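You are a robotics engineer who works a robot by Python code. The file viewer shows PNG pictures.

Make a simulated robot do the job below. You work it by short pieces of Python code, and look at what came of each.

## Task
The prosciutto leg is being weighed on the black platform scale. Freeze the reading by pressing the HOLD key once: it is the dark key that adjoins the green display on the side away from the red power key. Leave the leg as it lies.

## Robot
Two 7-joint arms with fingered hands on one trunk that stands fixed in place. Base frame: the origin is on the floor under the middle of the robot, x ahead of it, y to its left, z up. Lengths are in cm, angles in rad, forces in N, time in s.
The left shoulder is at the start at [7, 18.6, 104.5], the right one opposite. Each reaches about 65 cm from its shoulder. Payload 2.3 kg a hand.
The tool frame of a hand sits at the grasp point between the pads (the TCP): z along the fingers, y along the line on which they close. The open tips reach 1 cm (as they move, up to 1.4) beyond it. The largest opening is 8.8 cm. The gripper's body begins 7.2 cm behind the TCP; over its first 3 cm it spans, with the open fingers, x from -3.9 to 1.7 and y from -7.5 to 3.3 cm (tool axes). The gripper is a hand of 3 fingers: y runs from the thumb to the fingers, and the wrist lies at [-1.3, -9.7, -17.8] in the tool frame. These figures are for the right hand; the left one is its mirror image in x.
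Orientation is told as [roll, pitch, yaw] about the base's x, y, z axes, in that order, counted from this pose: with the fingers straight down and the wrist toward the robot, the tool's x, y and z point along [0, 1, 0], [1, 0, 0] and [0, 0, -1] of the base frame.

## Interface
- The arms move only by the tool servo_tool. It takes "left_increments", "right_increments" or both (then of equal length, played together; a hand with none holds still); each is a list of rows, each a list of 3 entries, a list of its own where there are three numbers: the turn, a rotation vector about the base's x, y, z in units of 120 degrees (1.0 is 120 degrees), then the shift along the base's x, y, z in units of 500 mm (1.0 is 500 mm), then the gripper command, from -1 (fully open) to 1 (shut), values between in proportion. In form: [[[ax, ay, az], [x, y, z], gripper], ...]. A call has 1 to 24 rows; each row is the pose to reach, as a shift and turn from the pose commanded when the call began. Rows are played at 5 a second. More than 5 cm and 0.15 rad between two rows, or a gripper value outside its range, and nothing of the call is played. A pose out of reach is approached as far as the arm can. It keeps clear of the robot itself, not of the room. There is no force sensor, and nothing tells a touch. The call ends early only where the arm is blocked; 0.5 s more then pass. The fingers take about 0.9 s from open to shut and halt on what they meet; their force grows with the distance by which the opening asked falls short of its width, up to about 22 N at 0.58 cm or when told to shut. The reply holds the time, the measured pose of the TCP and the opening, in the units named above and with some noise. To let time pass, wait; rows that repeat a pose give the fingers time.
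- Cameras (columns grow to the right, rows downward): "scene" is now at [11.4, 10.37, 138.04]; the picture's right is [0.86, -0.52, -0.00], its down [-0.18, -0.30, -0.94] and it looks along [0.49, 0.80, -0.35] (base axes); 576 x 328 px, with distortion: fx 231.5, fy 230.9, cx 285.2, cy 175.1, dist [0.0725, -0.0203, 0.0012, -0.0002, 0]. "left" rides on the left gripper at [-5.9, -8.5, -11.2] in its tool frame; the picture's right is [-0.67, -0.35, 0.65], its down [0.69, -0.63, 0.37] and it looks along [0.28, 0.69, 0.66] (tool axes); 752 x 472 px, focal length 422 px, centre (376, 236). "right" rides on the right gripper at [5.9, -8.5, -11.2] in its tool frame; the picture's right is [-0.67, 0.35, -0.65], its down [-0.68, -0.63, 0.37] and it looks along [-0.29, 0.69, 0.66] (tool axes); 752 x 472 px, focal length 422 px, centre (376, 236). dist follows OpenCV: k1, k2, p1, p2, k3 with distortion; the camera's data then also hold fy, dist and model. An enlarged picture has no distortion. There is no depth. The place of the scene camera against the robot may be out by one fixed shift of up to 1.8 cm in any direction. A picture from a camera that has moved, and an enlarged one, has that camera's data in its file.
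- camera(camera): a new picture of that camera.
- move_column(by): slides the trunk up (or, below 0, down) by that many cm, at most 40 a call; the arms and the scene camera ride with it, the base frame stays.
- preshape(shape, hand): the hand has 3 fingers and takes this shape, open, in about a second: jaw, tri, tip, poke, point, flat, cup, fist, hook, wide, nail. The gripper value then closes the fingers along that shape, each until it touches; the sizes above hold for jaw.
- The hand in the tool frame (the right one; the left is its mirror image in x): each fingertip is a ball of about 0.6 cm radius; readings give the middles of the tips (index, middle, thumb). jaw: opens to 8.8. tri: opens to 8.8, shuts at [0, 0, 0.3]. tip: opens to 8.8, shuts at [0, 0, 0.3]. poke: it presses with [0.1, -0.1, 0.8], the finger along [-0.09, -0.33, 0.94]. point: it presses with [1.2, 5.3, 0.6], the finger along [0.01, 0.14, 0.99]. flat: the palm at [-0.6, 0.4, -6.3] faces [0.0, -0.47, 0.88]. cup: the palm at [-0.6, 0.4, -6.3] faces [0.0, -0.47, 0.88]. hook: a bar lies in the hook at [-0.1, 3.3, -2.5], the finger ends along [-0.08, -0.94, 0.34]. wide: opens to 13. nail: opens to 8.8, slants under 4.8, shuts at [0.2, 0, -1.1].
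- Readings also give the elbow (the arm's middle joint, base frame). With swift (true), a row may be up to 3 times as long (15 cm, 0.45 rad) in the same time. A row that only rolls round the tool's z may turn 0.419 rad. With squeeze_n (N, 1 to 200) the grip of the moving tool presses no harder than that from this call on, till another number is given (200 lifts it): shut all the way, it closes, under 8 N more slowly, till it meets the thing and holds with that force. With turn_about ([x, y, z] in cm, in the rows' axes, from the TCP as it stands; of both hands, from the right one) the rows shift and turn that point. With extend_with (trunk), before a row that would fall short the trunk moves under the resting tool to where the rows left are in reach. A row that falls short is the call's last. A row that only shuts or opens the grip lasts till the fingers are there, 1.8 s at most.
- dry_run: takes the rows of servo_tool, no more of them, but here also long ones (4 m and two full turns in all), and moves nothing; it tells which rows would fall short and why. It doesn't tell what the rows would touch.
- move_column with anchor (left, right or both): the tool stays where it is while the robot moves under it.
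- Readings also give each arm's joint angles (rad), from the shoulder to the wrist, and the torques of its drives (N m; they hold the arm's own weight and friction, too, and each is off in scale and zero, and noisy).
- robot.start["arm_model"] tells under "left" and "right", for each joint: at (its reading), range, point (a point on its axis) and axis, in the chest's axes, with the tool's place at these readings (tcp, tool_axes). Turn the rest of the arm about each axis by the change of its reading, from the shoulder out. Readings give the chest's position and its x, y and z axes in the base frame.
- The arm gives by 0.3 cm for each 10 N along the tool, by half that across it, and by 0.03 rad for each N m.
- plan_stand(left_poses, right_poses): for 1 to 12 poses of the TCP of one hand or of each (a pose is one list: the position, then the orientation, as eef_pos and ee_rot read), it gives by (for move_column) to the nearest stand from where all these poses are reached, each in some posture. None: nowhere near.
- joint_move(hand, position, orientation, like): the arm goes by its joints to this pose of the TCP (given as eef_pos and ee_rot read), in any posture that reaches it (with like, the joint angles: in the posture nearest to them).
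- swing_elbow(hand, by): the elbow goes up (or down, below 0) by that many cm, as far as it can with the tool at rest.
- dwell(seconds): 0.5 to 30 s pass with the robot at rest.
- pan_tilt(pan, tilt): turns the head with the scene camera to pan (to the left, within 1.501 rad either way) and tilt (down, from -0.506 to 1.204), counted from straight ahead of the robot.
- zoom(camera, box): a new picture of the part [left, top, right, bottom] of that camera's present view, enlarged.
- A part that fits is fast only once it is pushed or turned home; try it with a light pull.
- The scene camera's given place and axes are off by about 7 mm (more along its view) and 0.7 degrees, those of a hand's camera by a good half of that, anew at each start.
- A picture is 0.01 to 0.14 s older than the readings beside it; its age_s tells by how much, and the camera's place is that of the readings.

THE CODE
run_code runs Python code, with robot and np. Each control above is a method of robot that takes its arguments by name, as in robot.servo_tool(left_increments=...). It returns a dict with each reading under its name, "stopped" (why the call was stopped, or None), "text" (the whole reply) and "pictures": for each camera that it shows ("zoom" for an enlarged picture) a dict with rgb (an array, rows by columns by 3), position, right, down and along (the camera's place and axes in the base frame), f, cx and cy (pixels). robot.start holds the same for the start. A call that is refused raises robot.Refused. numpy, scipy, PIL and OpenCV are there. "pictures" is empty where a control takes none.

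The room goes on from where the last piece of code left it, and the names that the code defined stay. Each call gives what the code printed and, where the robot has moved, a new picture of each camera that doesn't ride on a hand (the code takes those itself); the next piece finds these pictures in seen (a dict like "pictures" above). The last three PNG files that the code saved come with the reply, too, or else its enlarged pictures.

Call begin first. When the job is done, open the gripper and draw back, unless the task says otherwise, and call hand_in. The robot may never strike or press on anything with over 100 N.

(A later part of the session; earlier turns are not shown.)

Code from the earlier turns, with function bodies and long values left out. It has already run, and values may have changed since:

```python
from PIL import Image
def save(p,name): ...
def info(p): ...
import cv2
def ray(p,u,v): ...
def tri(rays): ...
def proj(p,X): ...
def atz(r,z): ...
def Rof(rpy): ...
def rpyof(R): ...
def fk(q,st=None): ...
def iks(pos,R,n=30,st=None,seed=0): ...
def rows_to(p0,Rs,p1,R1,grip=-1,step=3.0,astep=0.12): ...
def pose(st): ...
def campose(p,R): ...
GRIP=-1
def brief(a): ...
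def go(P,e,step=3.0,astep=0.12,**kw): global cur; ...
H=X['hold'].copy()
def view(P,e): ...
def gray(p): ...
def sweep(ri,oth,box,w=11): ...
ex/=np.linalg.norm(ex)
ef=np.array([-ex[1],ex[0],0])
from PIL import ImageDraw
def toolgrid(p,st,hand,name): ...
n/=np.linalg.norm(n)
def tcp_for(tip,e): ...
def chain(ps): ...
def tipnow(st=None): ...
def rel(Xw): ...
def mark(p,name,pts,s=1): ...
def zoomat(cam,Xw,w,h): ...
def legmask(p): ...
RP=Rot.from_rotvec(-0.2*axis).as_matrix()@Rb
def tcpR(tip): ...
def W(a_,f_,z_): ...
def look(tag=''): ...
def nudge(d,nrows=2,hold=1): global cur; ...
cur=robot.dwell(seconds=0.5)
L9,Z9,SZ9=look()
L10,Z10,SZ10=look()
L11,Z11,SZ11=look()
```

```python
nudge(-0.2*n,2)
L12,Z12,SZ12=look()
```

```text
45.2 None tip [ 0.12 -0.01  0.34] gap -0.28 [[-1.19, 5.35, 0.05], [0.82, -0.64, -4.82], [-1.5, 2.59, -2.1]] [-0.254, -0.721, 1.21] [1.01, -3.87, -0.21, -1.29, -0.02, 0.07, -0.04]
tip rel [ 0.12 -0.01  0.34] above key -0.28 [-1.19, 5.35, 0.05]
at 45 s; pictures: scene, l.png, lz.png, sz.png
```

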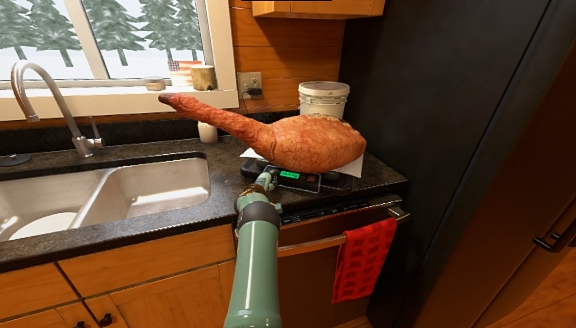

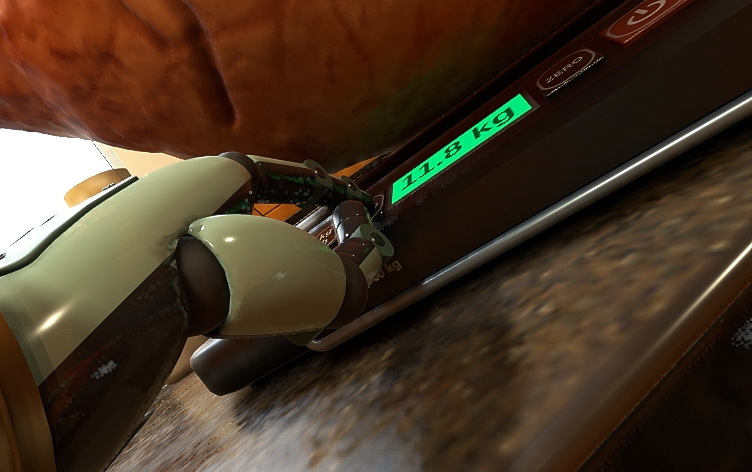

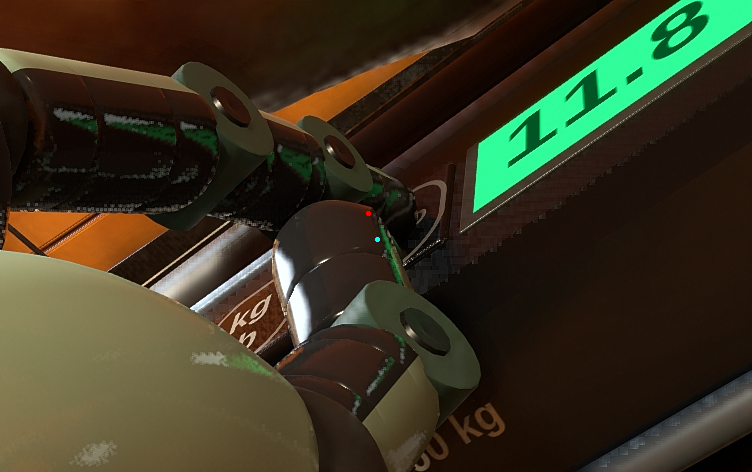

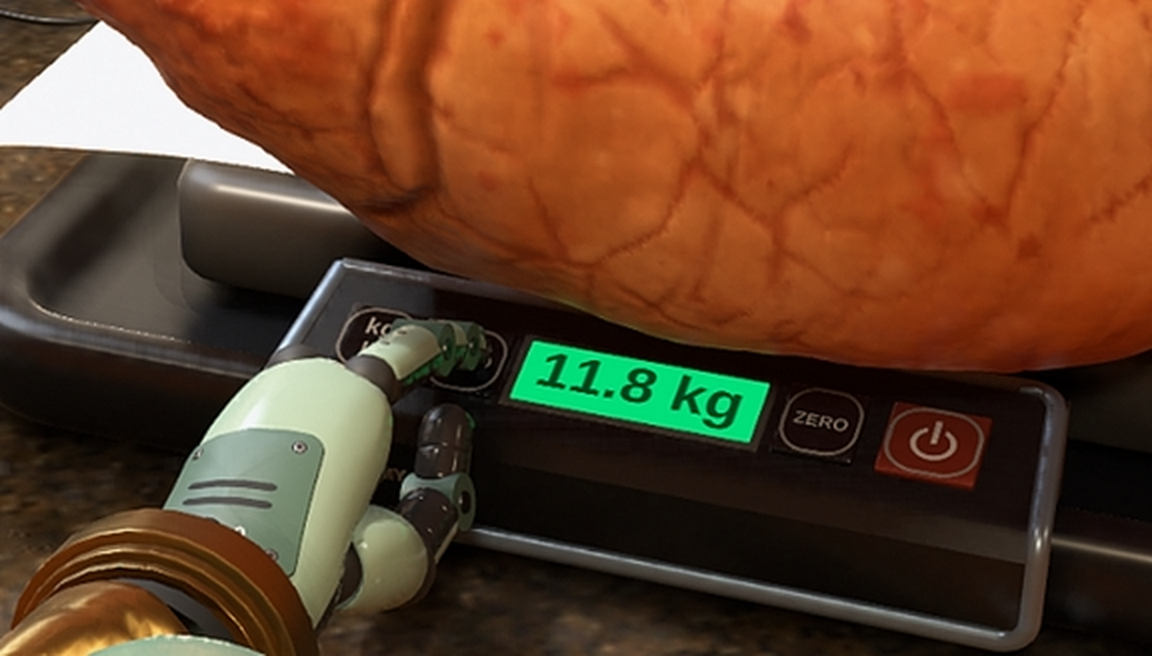

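```python
def dispcorners(Zp):
    # register with the display's left two corners
    rgb=Zp['rgb'].astype(int);m=((rgb[...,1]>190)&(rgb[...,0]<120)).astype(np.uint8)
    k,lab,st,_=cv2.connectedComponentsWithStats(m);i=1+st[1:,4].argmax();ys,xs=np.nonzero(lab==i)
    j=np.argmax(ys-0.3*xs);return np.array([xs[j],ys[j]])
def crops(Zs,name):
    ims=[]
    for Zp in Zs:
        c=dispcorners(Zp);im=Image.fromarray(np.clip(255*(Zp['rgb']/255.)**0.6,0,255).astype(np.uint8)).crop((c[0]-90,c[1]-75,c[0]+20,c[1]+65)).resize((330,420),Image.LANCZOS)
        d=ImageDraw.Draw(im)
        for g in range(0,420,30): d.line([0,g,12,g],fill='yellow')
        ims.append(im)
    out=Image.new('RGB',(330*min(4,len(ims)),420*((len(ims)+3)//4)))
    for i,im in enumerate(ims): out.paste(im,(330*(i%4),420*(i//4)))
    out.save(name)
nudge(-0.2*n,2)
L13,Z13,SZ13=look()
crops([Z9,Z10,Z11,Z12,Z13],'c.png')
```

```text
46.0 None tip [ 0.2  -0.15  0.3 ] gap -0.27 [[-1.16, 5.37, -0.2], [0.82, -0.64, -4.82], [-1.5, 2.59, -2.1]] [-0.26, -0.719, 1.212] [0.55, -3.18, -0.26, -0.89, -0.3, -0.3, -0.05]
tip rel [ 0.2  -0.15  0.3 ] above key -0.27 [-1.16, 5.37, -0.2]
at 46 s; pictures: scene, lz.png, sz.png, c.png
```

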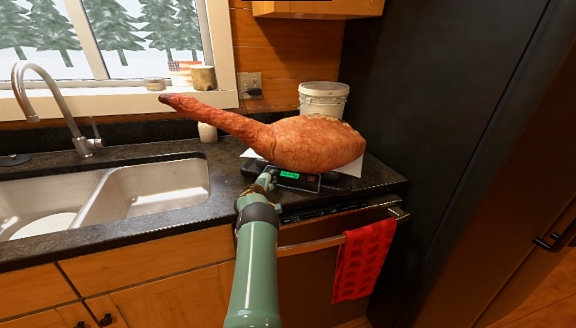

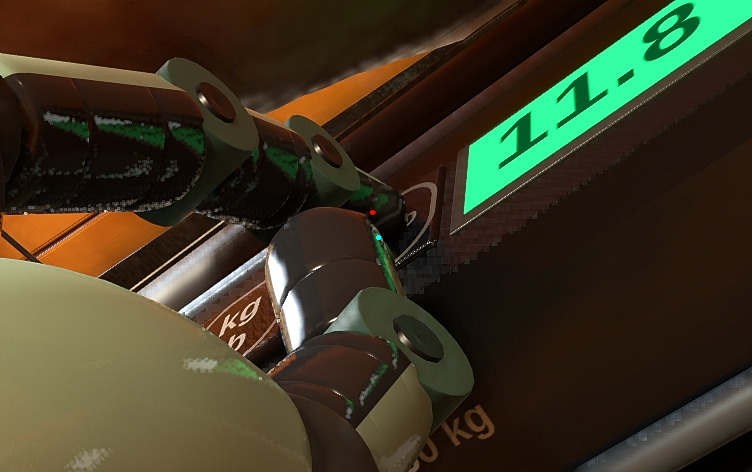

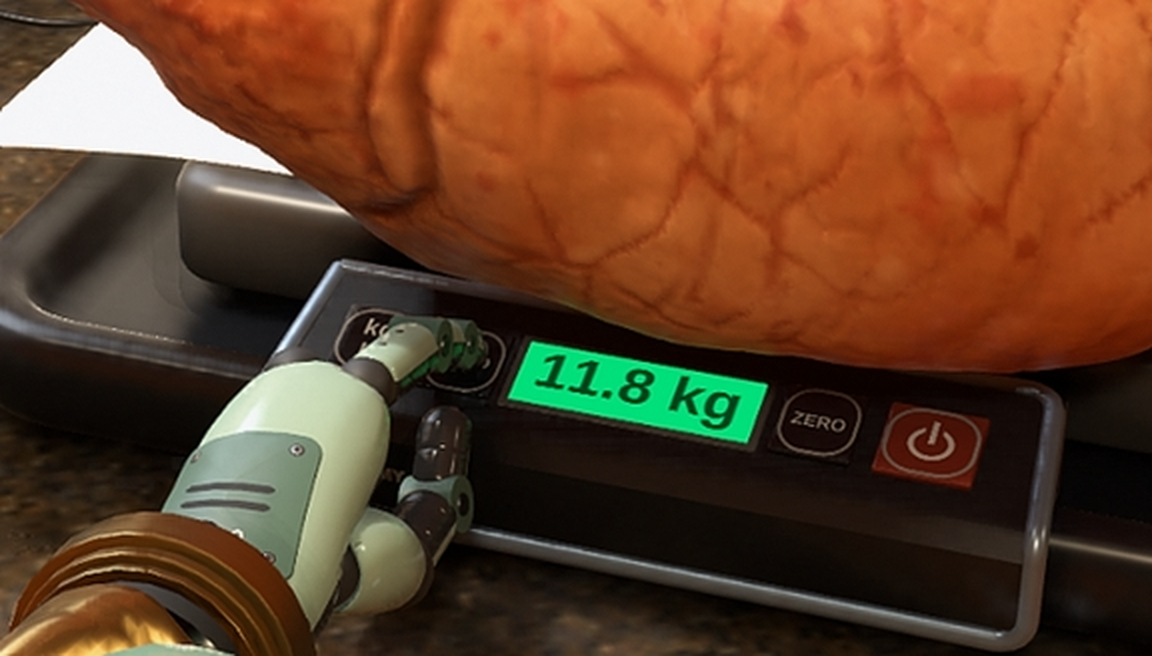

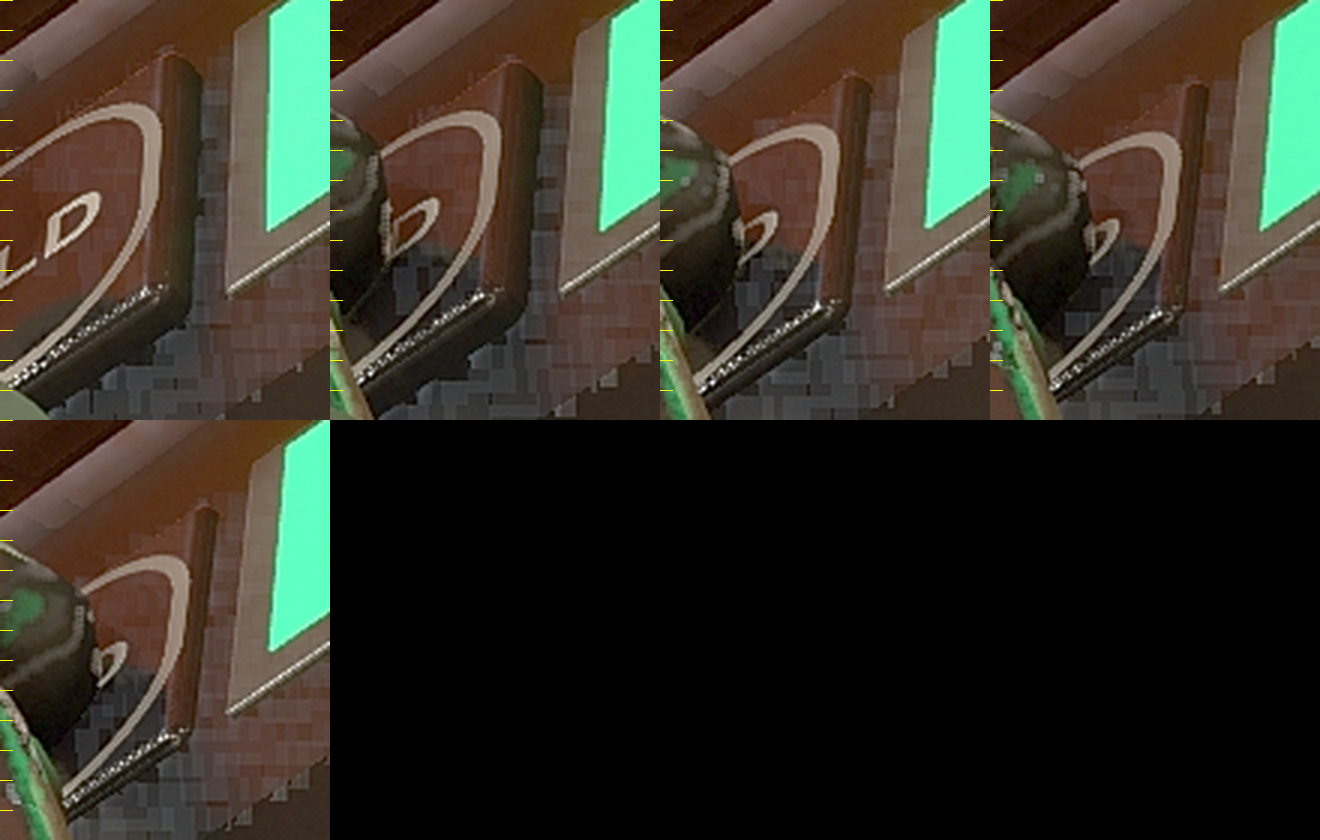

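```python
nudge(-0.17*n,2)
L14,Z14,SZ14=look()
crops([Z9,Z12,Z13,Z14],'c.png')
```

```text
46.7 None tip [0.22 0.   0.38] gap -0.24 [[-1.25, 5.51, -0.05], [0.82, -0.64, -4.82], [-1.5, 2.59, -2.1]] [-0.261, -0.722, 1.213] [0.41, -2.82, -0.11, -0.49, -0.57, -0.54, -0.08]
tip rel [0.22 0.   0.38] above key -0.24 [-1.25, 5.51, -0.05]
at 47 s; pictures: scene, lz.png, sz.png, c.png
```

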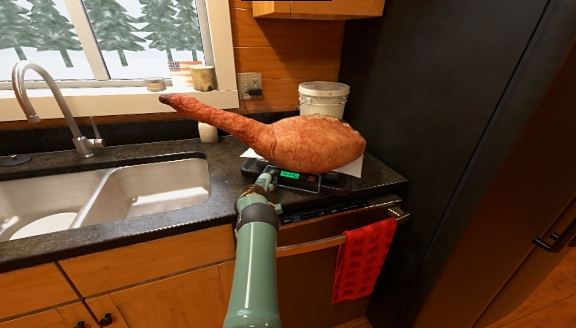

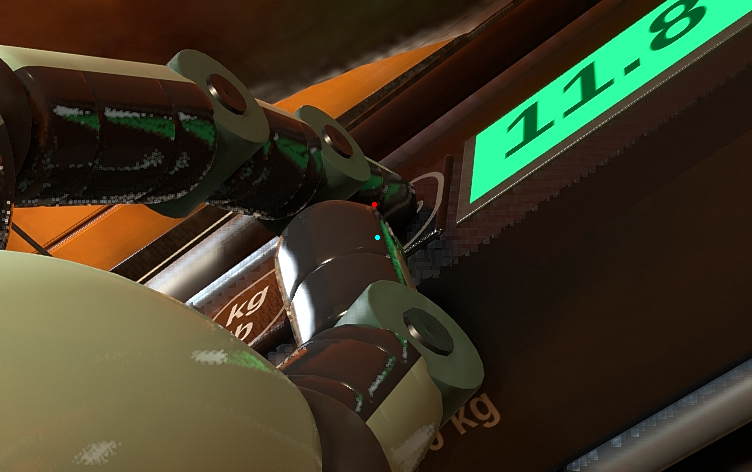

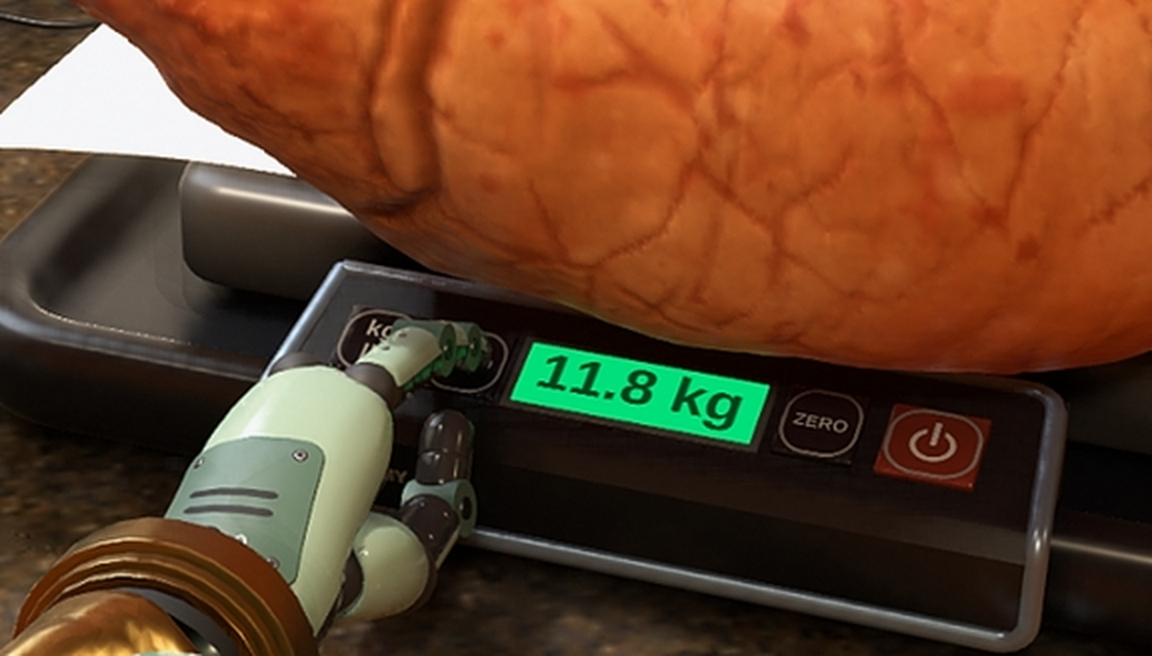

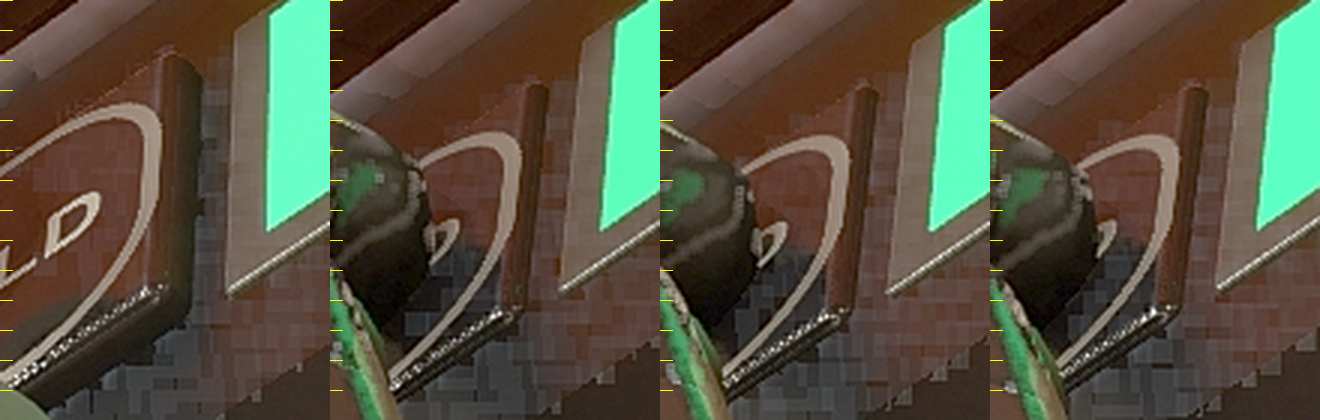

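```python
nudge(1.2*n-0.15*ef,3,0)
nudge(-5*ef+np.array([0,0,0.6]),6)
cur=robot.dwell(seconds=0.5)
L15,Z15,SZ15=look()
```

```text
47.7 None tip [ 0.23 -0.81  0.22] gap -0.15 [[-1.0, 4.6, 0.26], [0.82, -0.64, -4.82], [-1.5, 2.59, -2.1]] [-0.258, -0.713, 1.211] [1.92, -5.05, -0.91, -1.12, 0.15, 0.18, 0.04]
49.9 None tip [ 0.2  -5.47  1.49] gap 2.47 [[-1.17, 5.31, -0.02], [0.82, -0.64, -4.82], [-1.5, 2.59, -2.1]] [-0.256, -0.711, 1.211] [1.34, -4.51, -1.02, -1.51, 0.44, 0.4, 0.03]
tip rel [ 0.19 -5.47  1.47] above key 2.45 [-1.17, 5.31, -0.02]
at 50 s; pictures: scene, l.png, lz.png, sz.png
```

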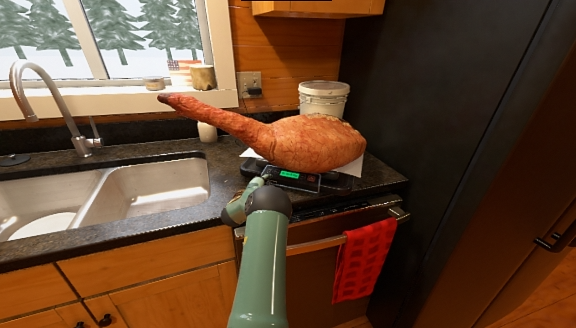

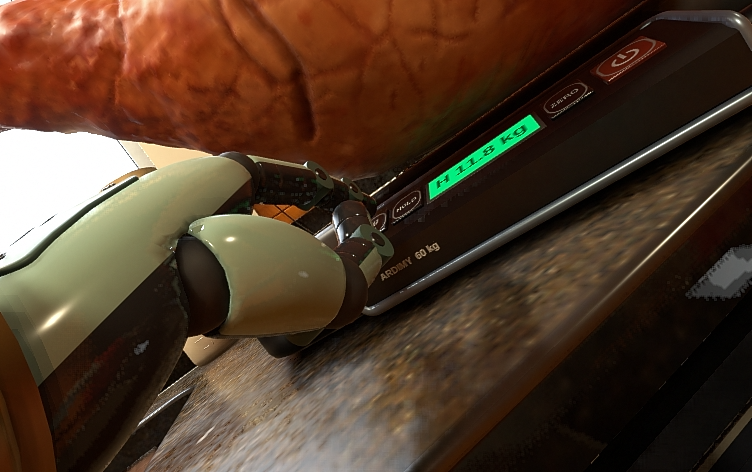

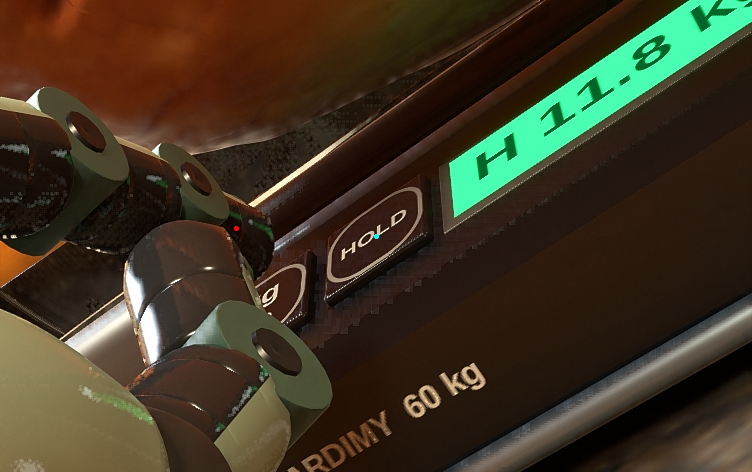

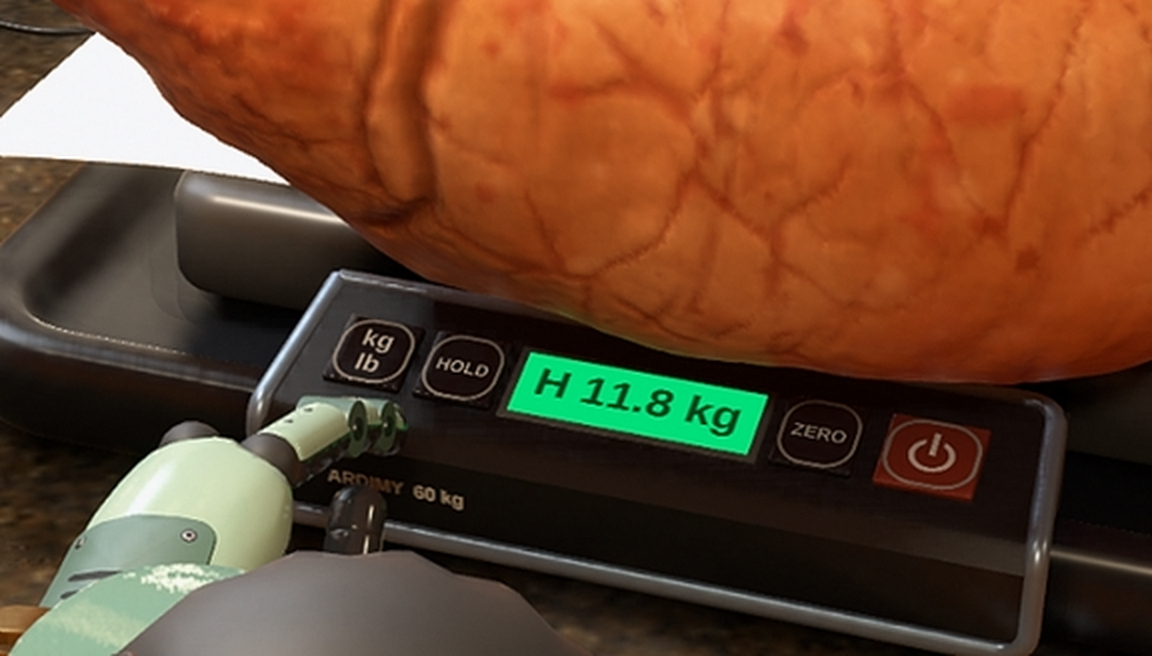

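```python
go(tcpR(W(0.5,-13,4)),RP,step=1.5)
go([13,54,110],[0,-0.35,1.05],step=2.5)
cur=robot.preshape(shape='jaw',hand='left')
cur=robot.dwell(seconds=5);brief(cur);print(cur['left_gripper_width'],cur['right_gripper_width'])
Lp,Zp=zoomat('left',H+4*ex,110,70);save(Lp,'l.png');save(Zp,'lz.png')
Sp,SZ=zoomat('scene',H+np.array([0,0,6]),130,70);Image.fromarray(SZ['rgb']).resize((1152,656),Image.LANCZOS).save('sz.png')
```

```text
time 52.1
stopped None
left_eef_pos [18.21, 63.33, 96.36]
left_ee_rot [-0.261, -0.709, 1.223]
left_shape point
left_fingertips [[-1.17, 5.31, -0.02], [0.82, -0.64, -4.82], [-1.5, 2.59, -2.1]]
left_joint angles [2.567, 0.728, -1.564, 1.902, -0.597, 1.264, 0.96]
left_joint torques [0.79, -4.79, -1.44, -1.0, 0.38, 0.45, 0.01]
left_elbow [15.28, 35.58, 117.5]
chest position [0.32, 0.28, 104.46]
time 54.0
stopped None
left_eef_pos [12.94, 54.2, 109.8]
left_ee_rot [0.0, -0.347, 1.046]
left_shape point
left_fingertips [[-1.17, 5.31, -0.02], [0.82, -0.64, -4.82], [-1.54, 2.54, -2.22]]
left_joint angles [2.576, 0.209, -2.154, 1.874, -1.56, 1.281, 1.635]
left_joint torques [1.36, -2.72, -1.5, -1.23, 0.71, 0.03, -0.02]
left_elbow [17.62, 25.16, 123.74]
chest position [0.3, 0.27, 104.5]
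time 59.9
stopped None
left_eef_pos [12.82, 54.15, 109.91]
left_ee_rot [0.0, -0.347, 1.046]
left_shape jaw
left_fingertips [[-0.46, 5.03, 0.23], [0.96, 4.96, 0.33], [0.03, -5.13, 0.13]]
left_joint angles [2.578, 0.208, -2.155, 1.874, -1.562, 1.283, 1.635]
left_joint torques [1.28, -2.95, -1.58, -1.42, 0.62, 0.0, 0.02]
left_elbow [17.62, 25.16, 123.74]
chest position [0.29, 0.26, 104.5]
8.24 8.67
at 60 s; pictures: scene, l.png, lz.png, sz.png
```

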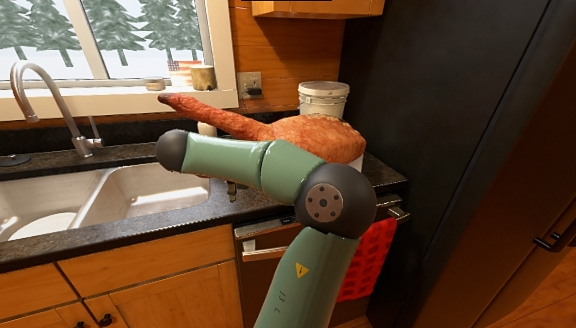

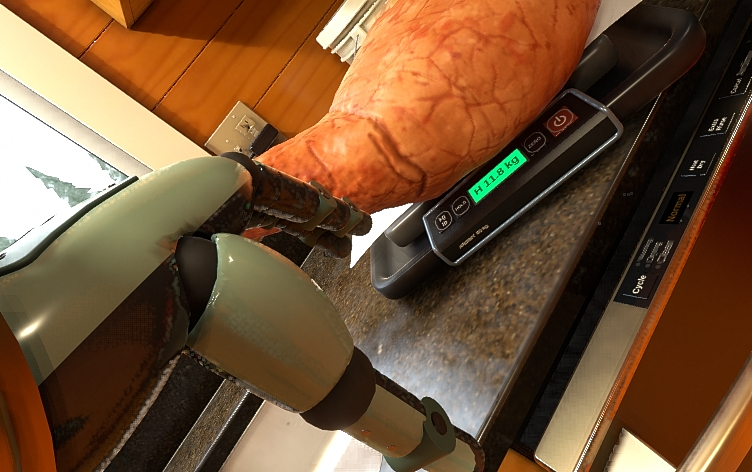

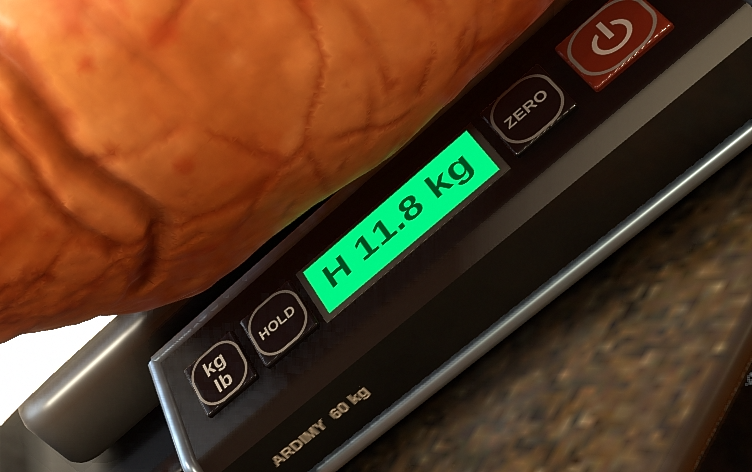

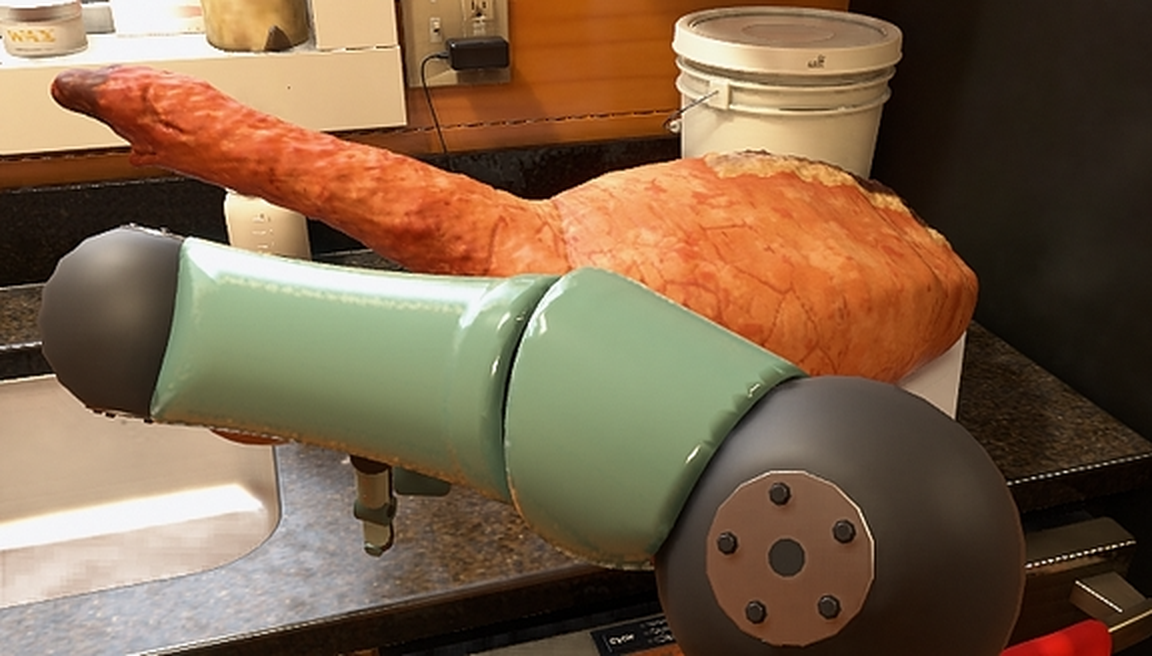

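Request:
hand_in()

```text
Handed in.
```

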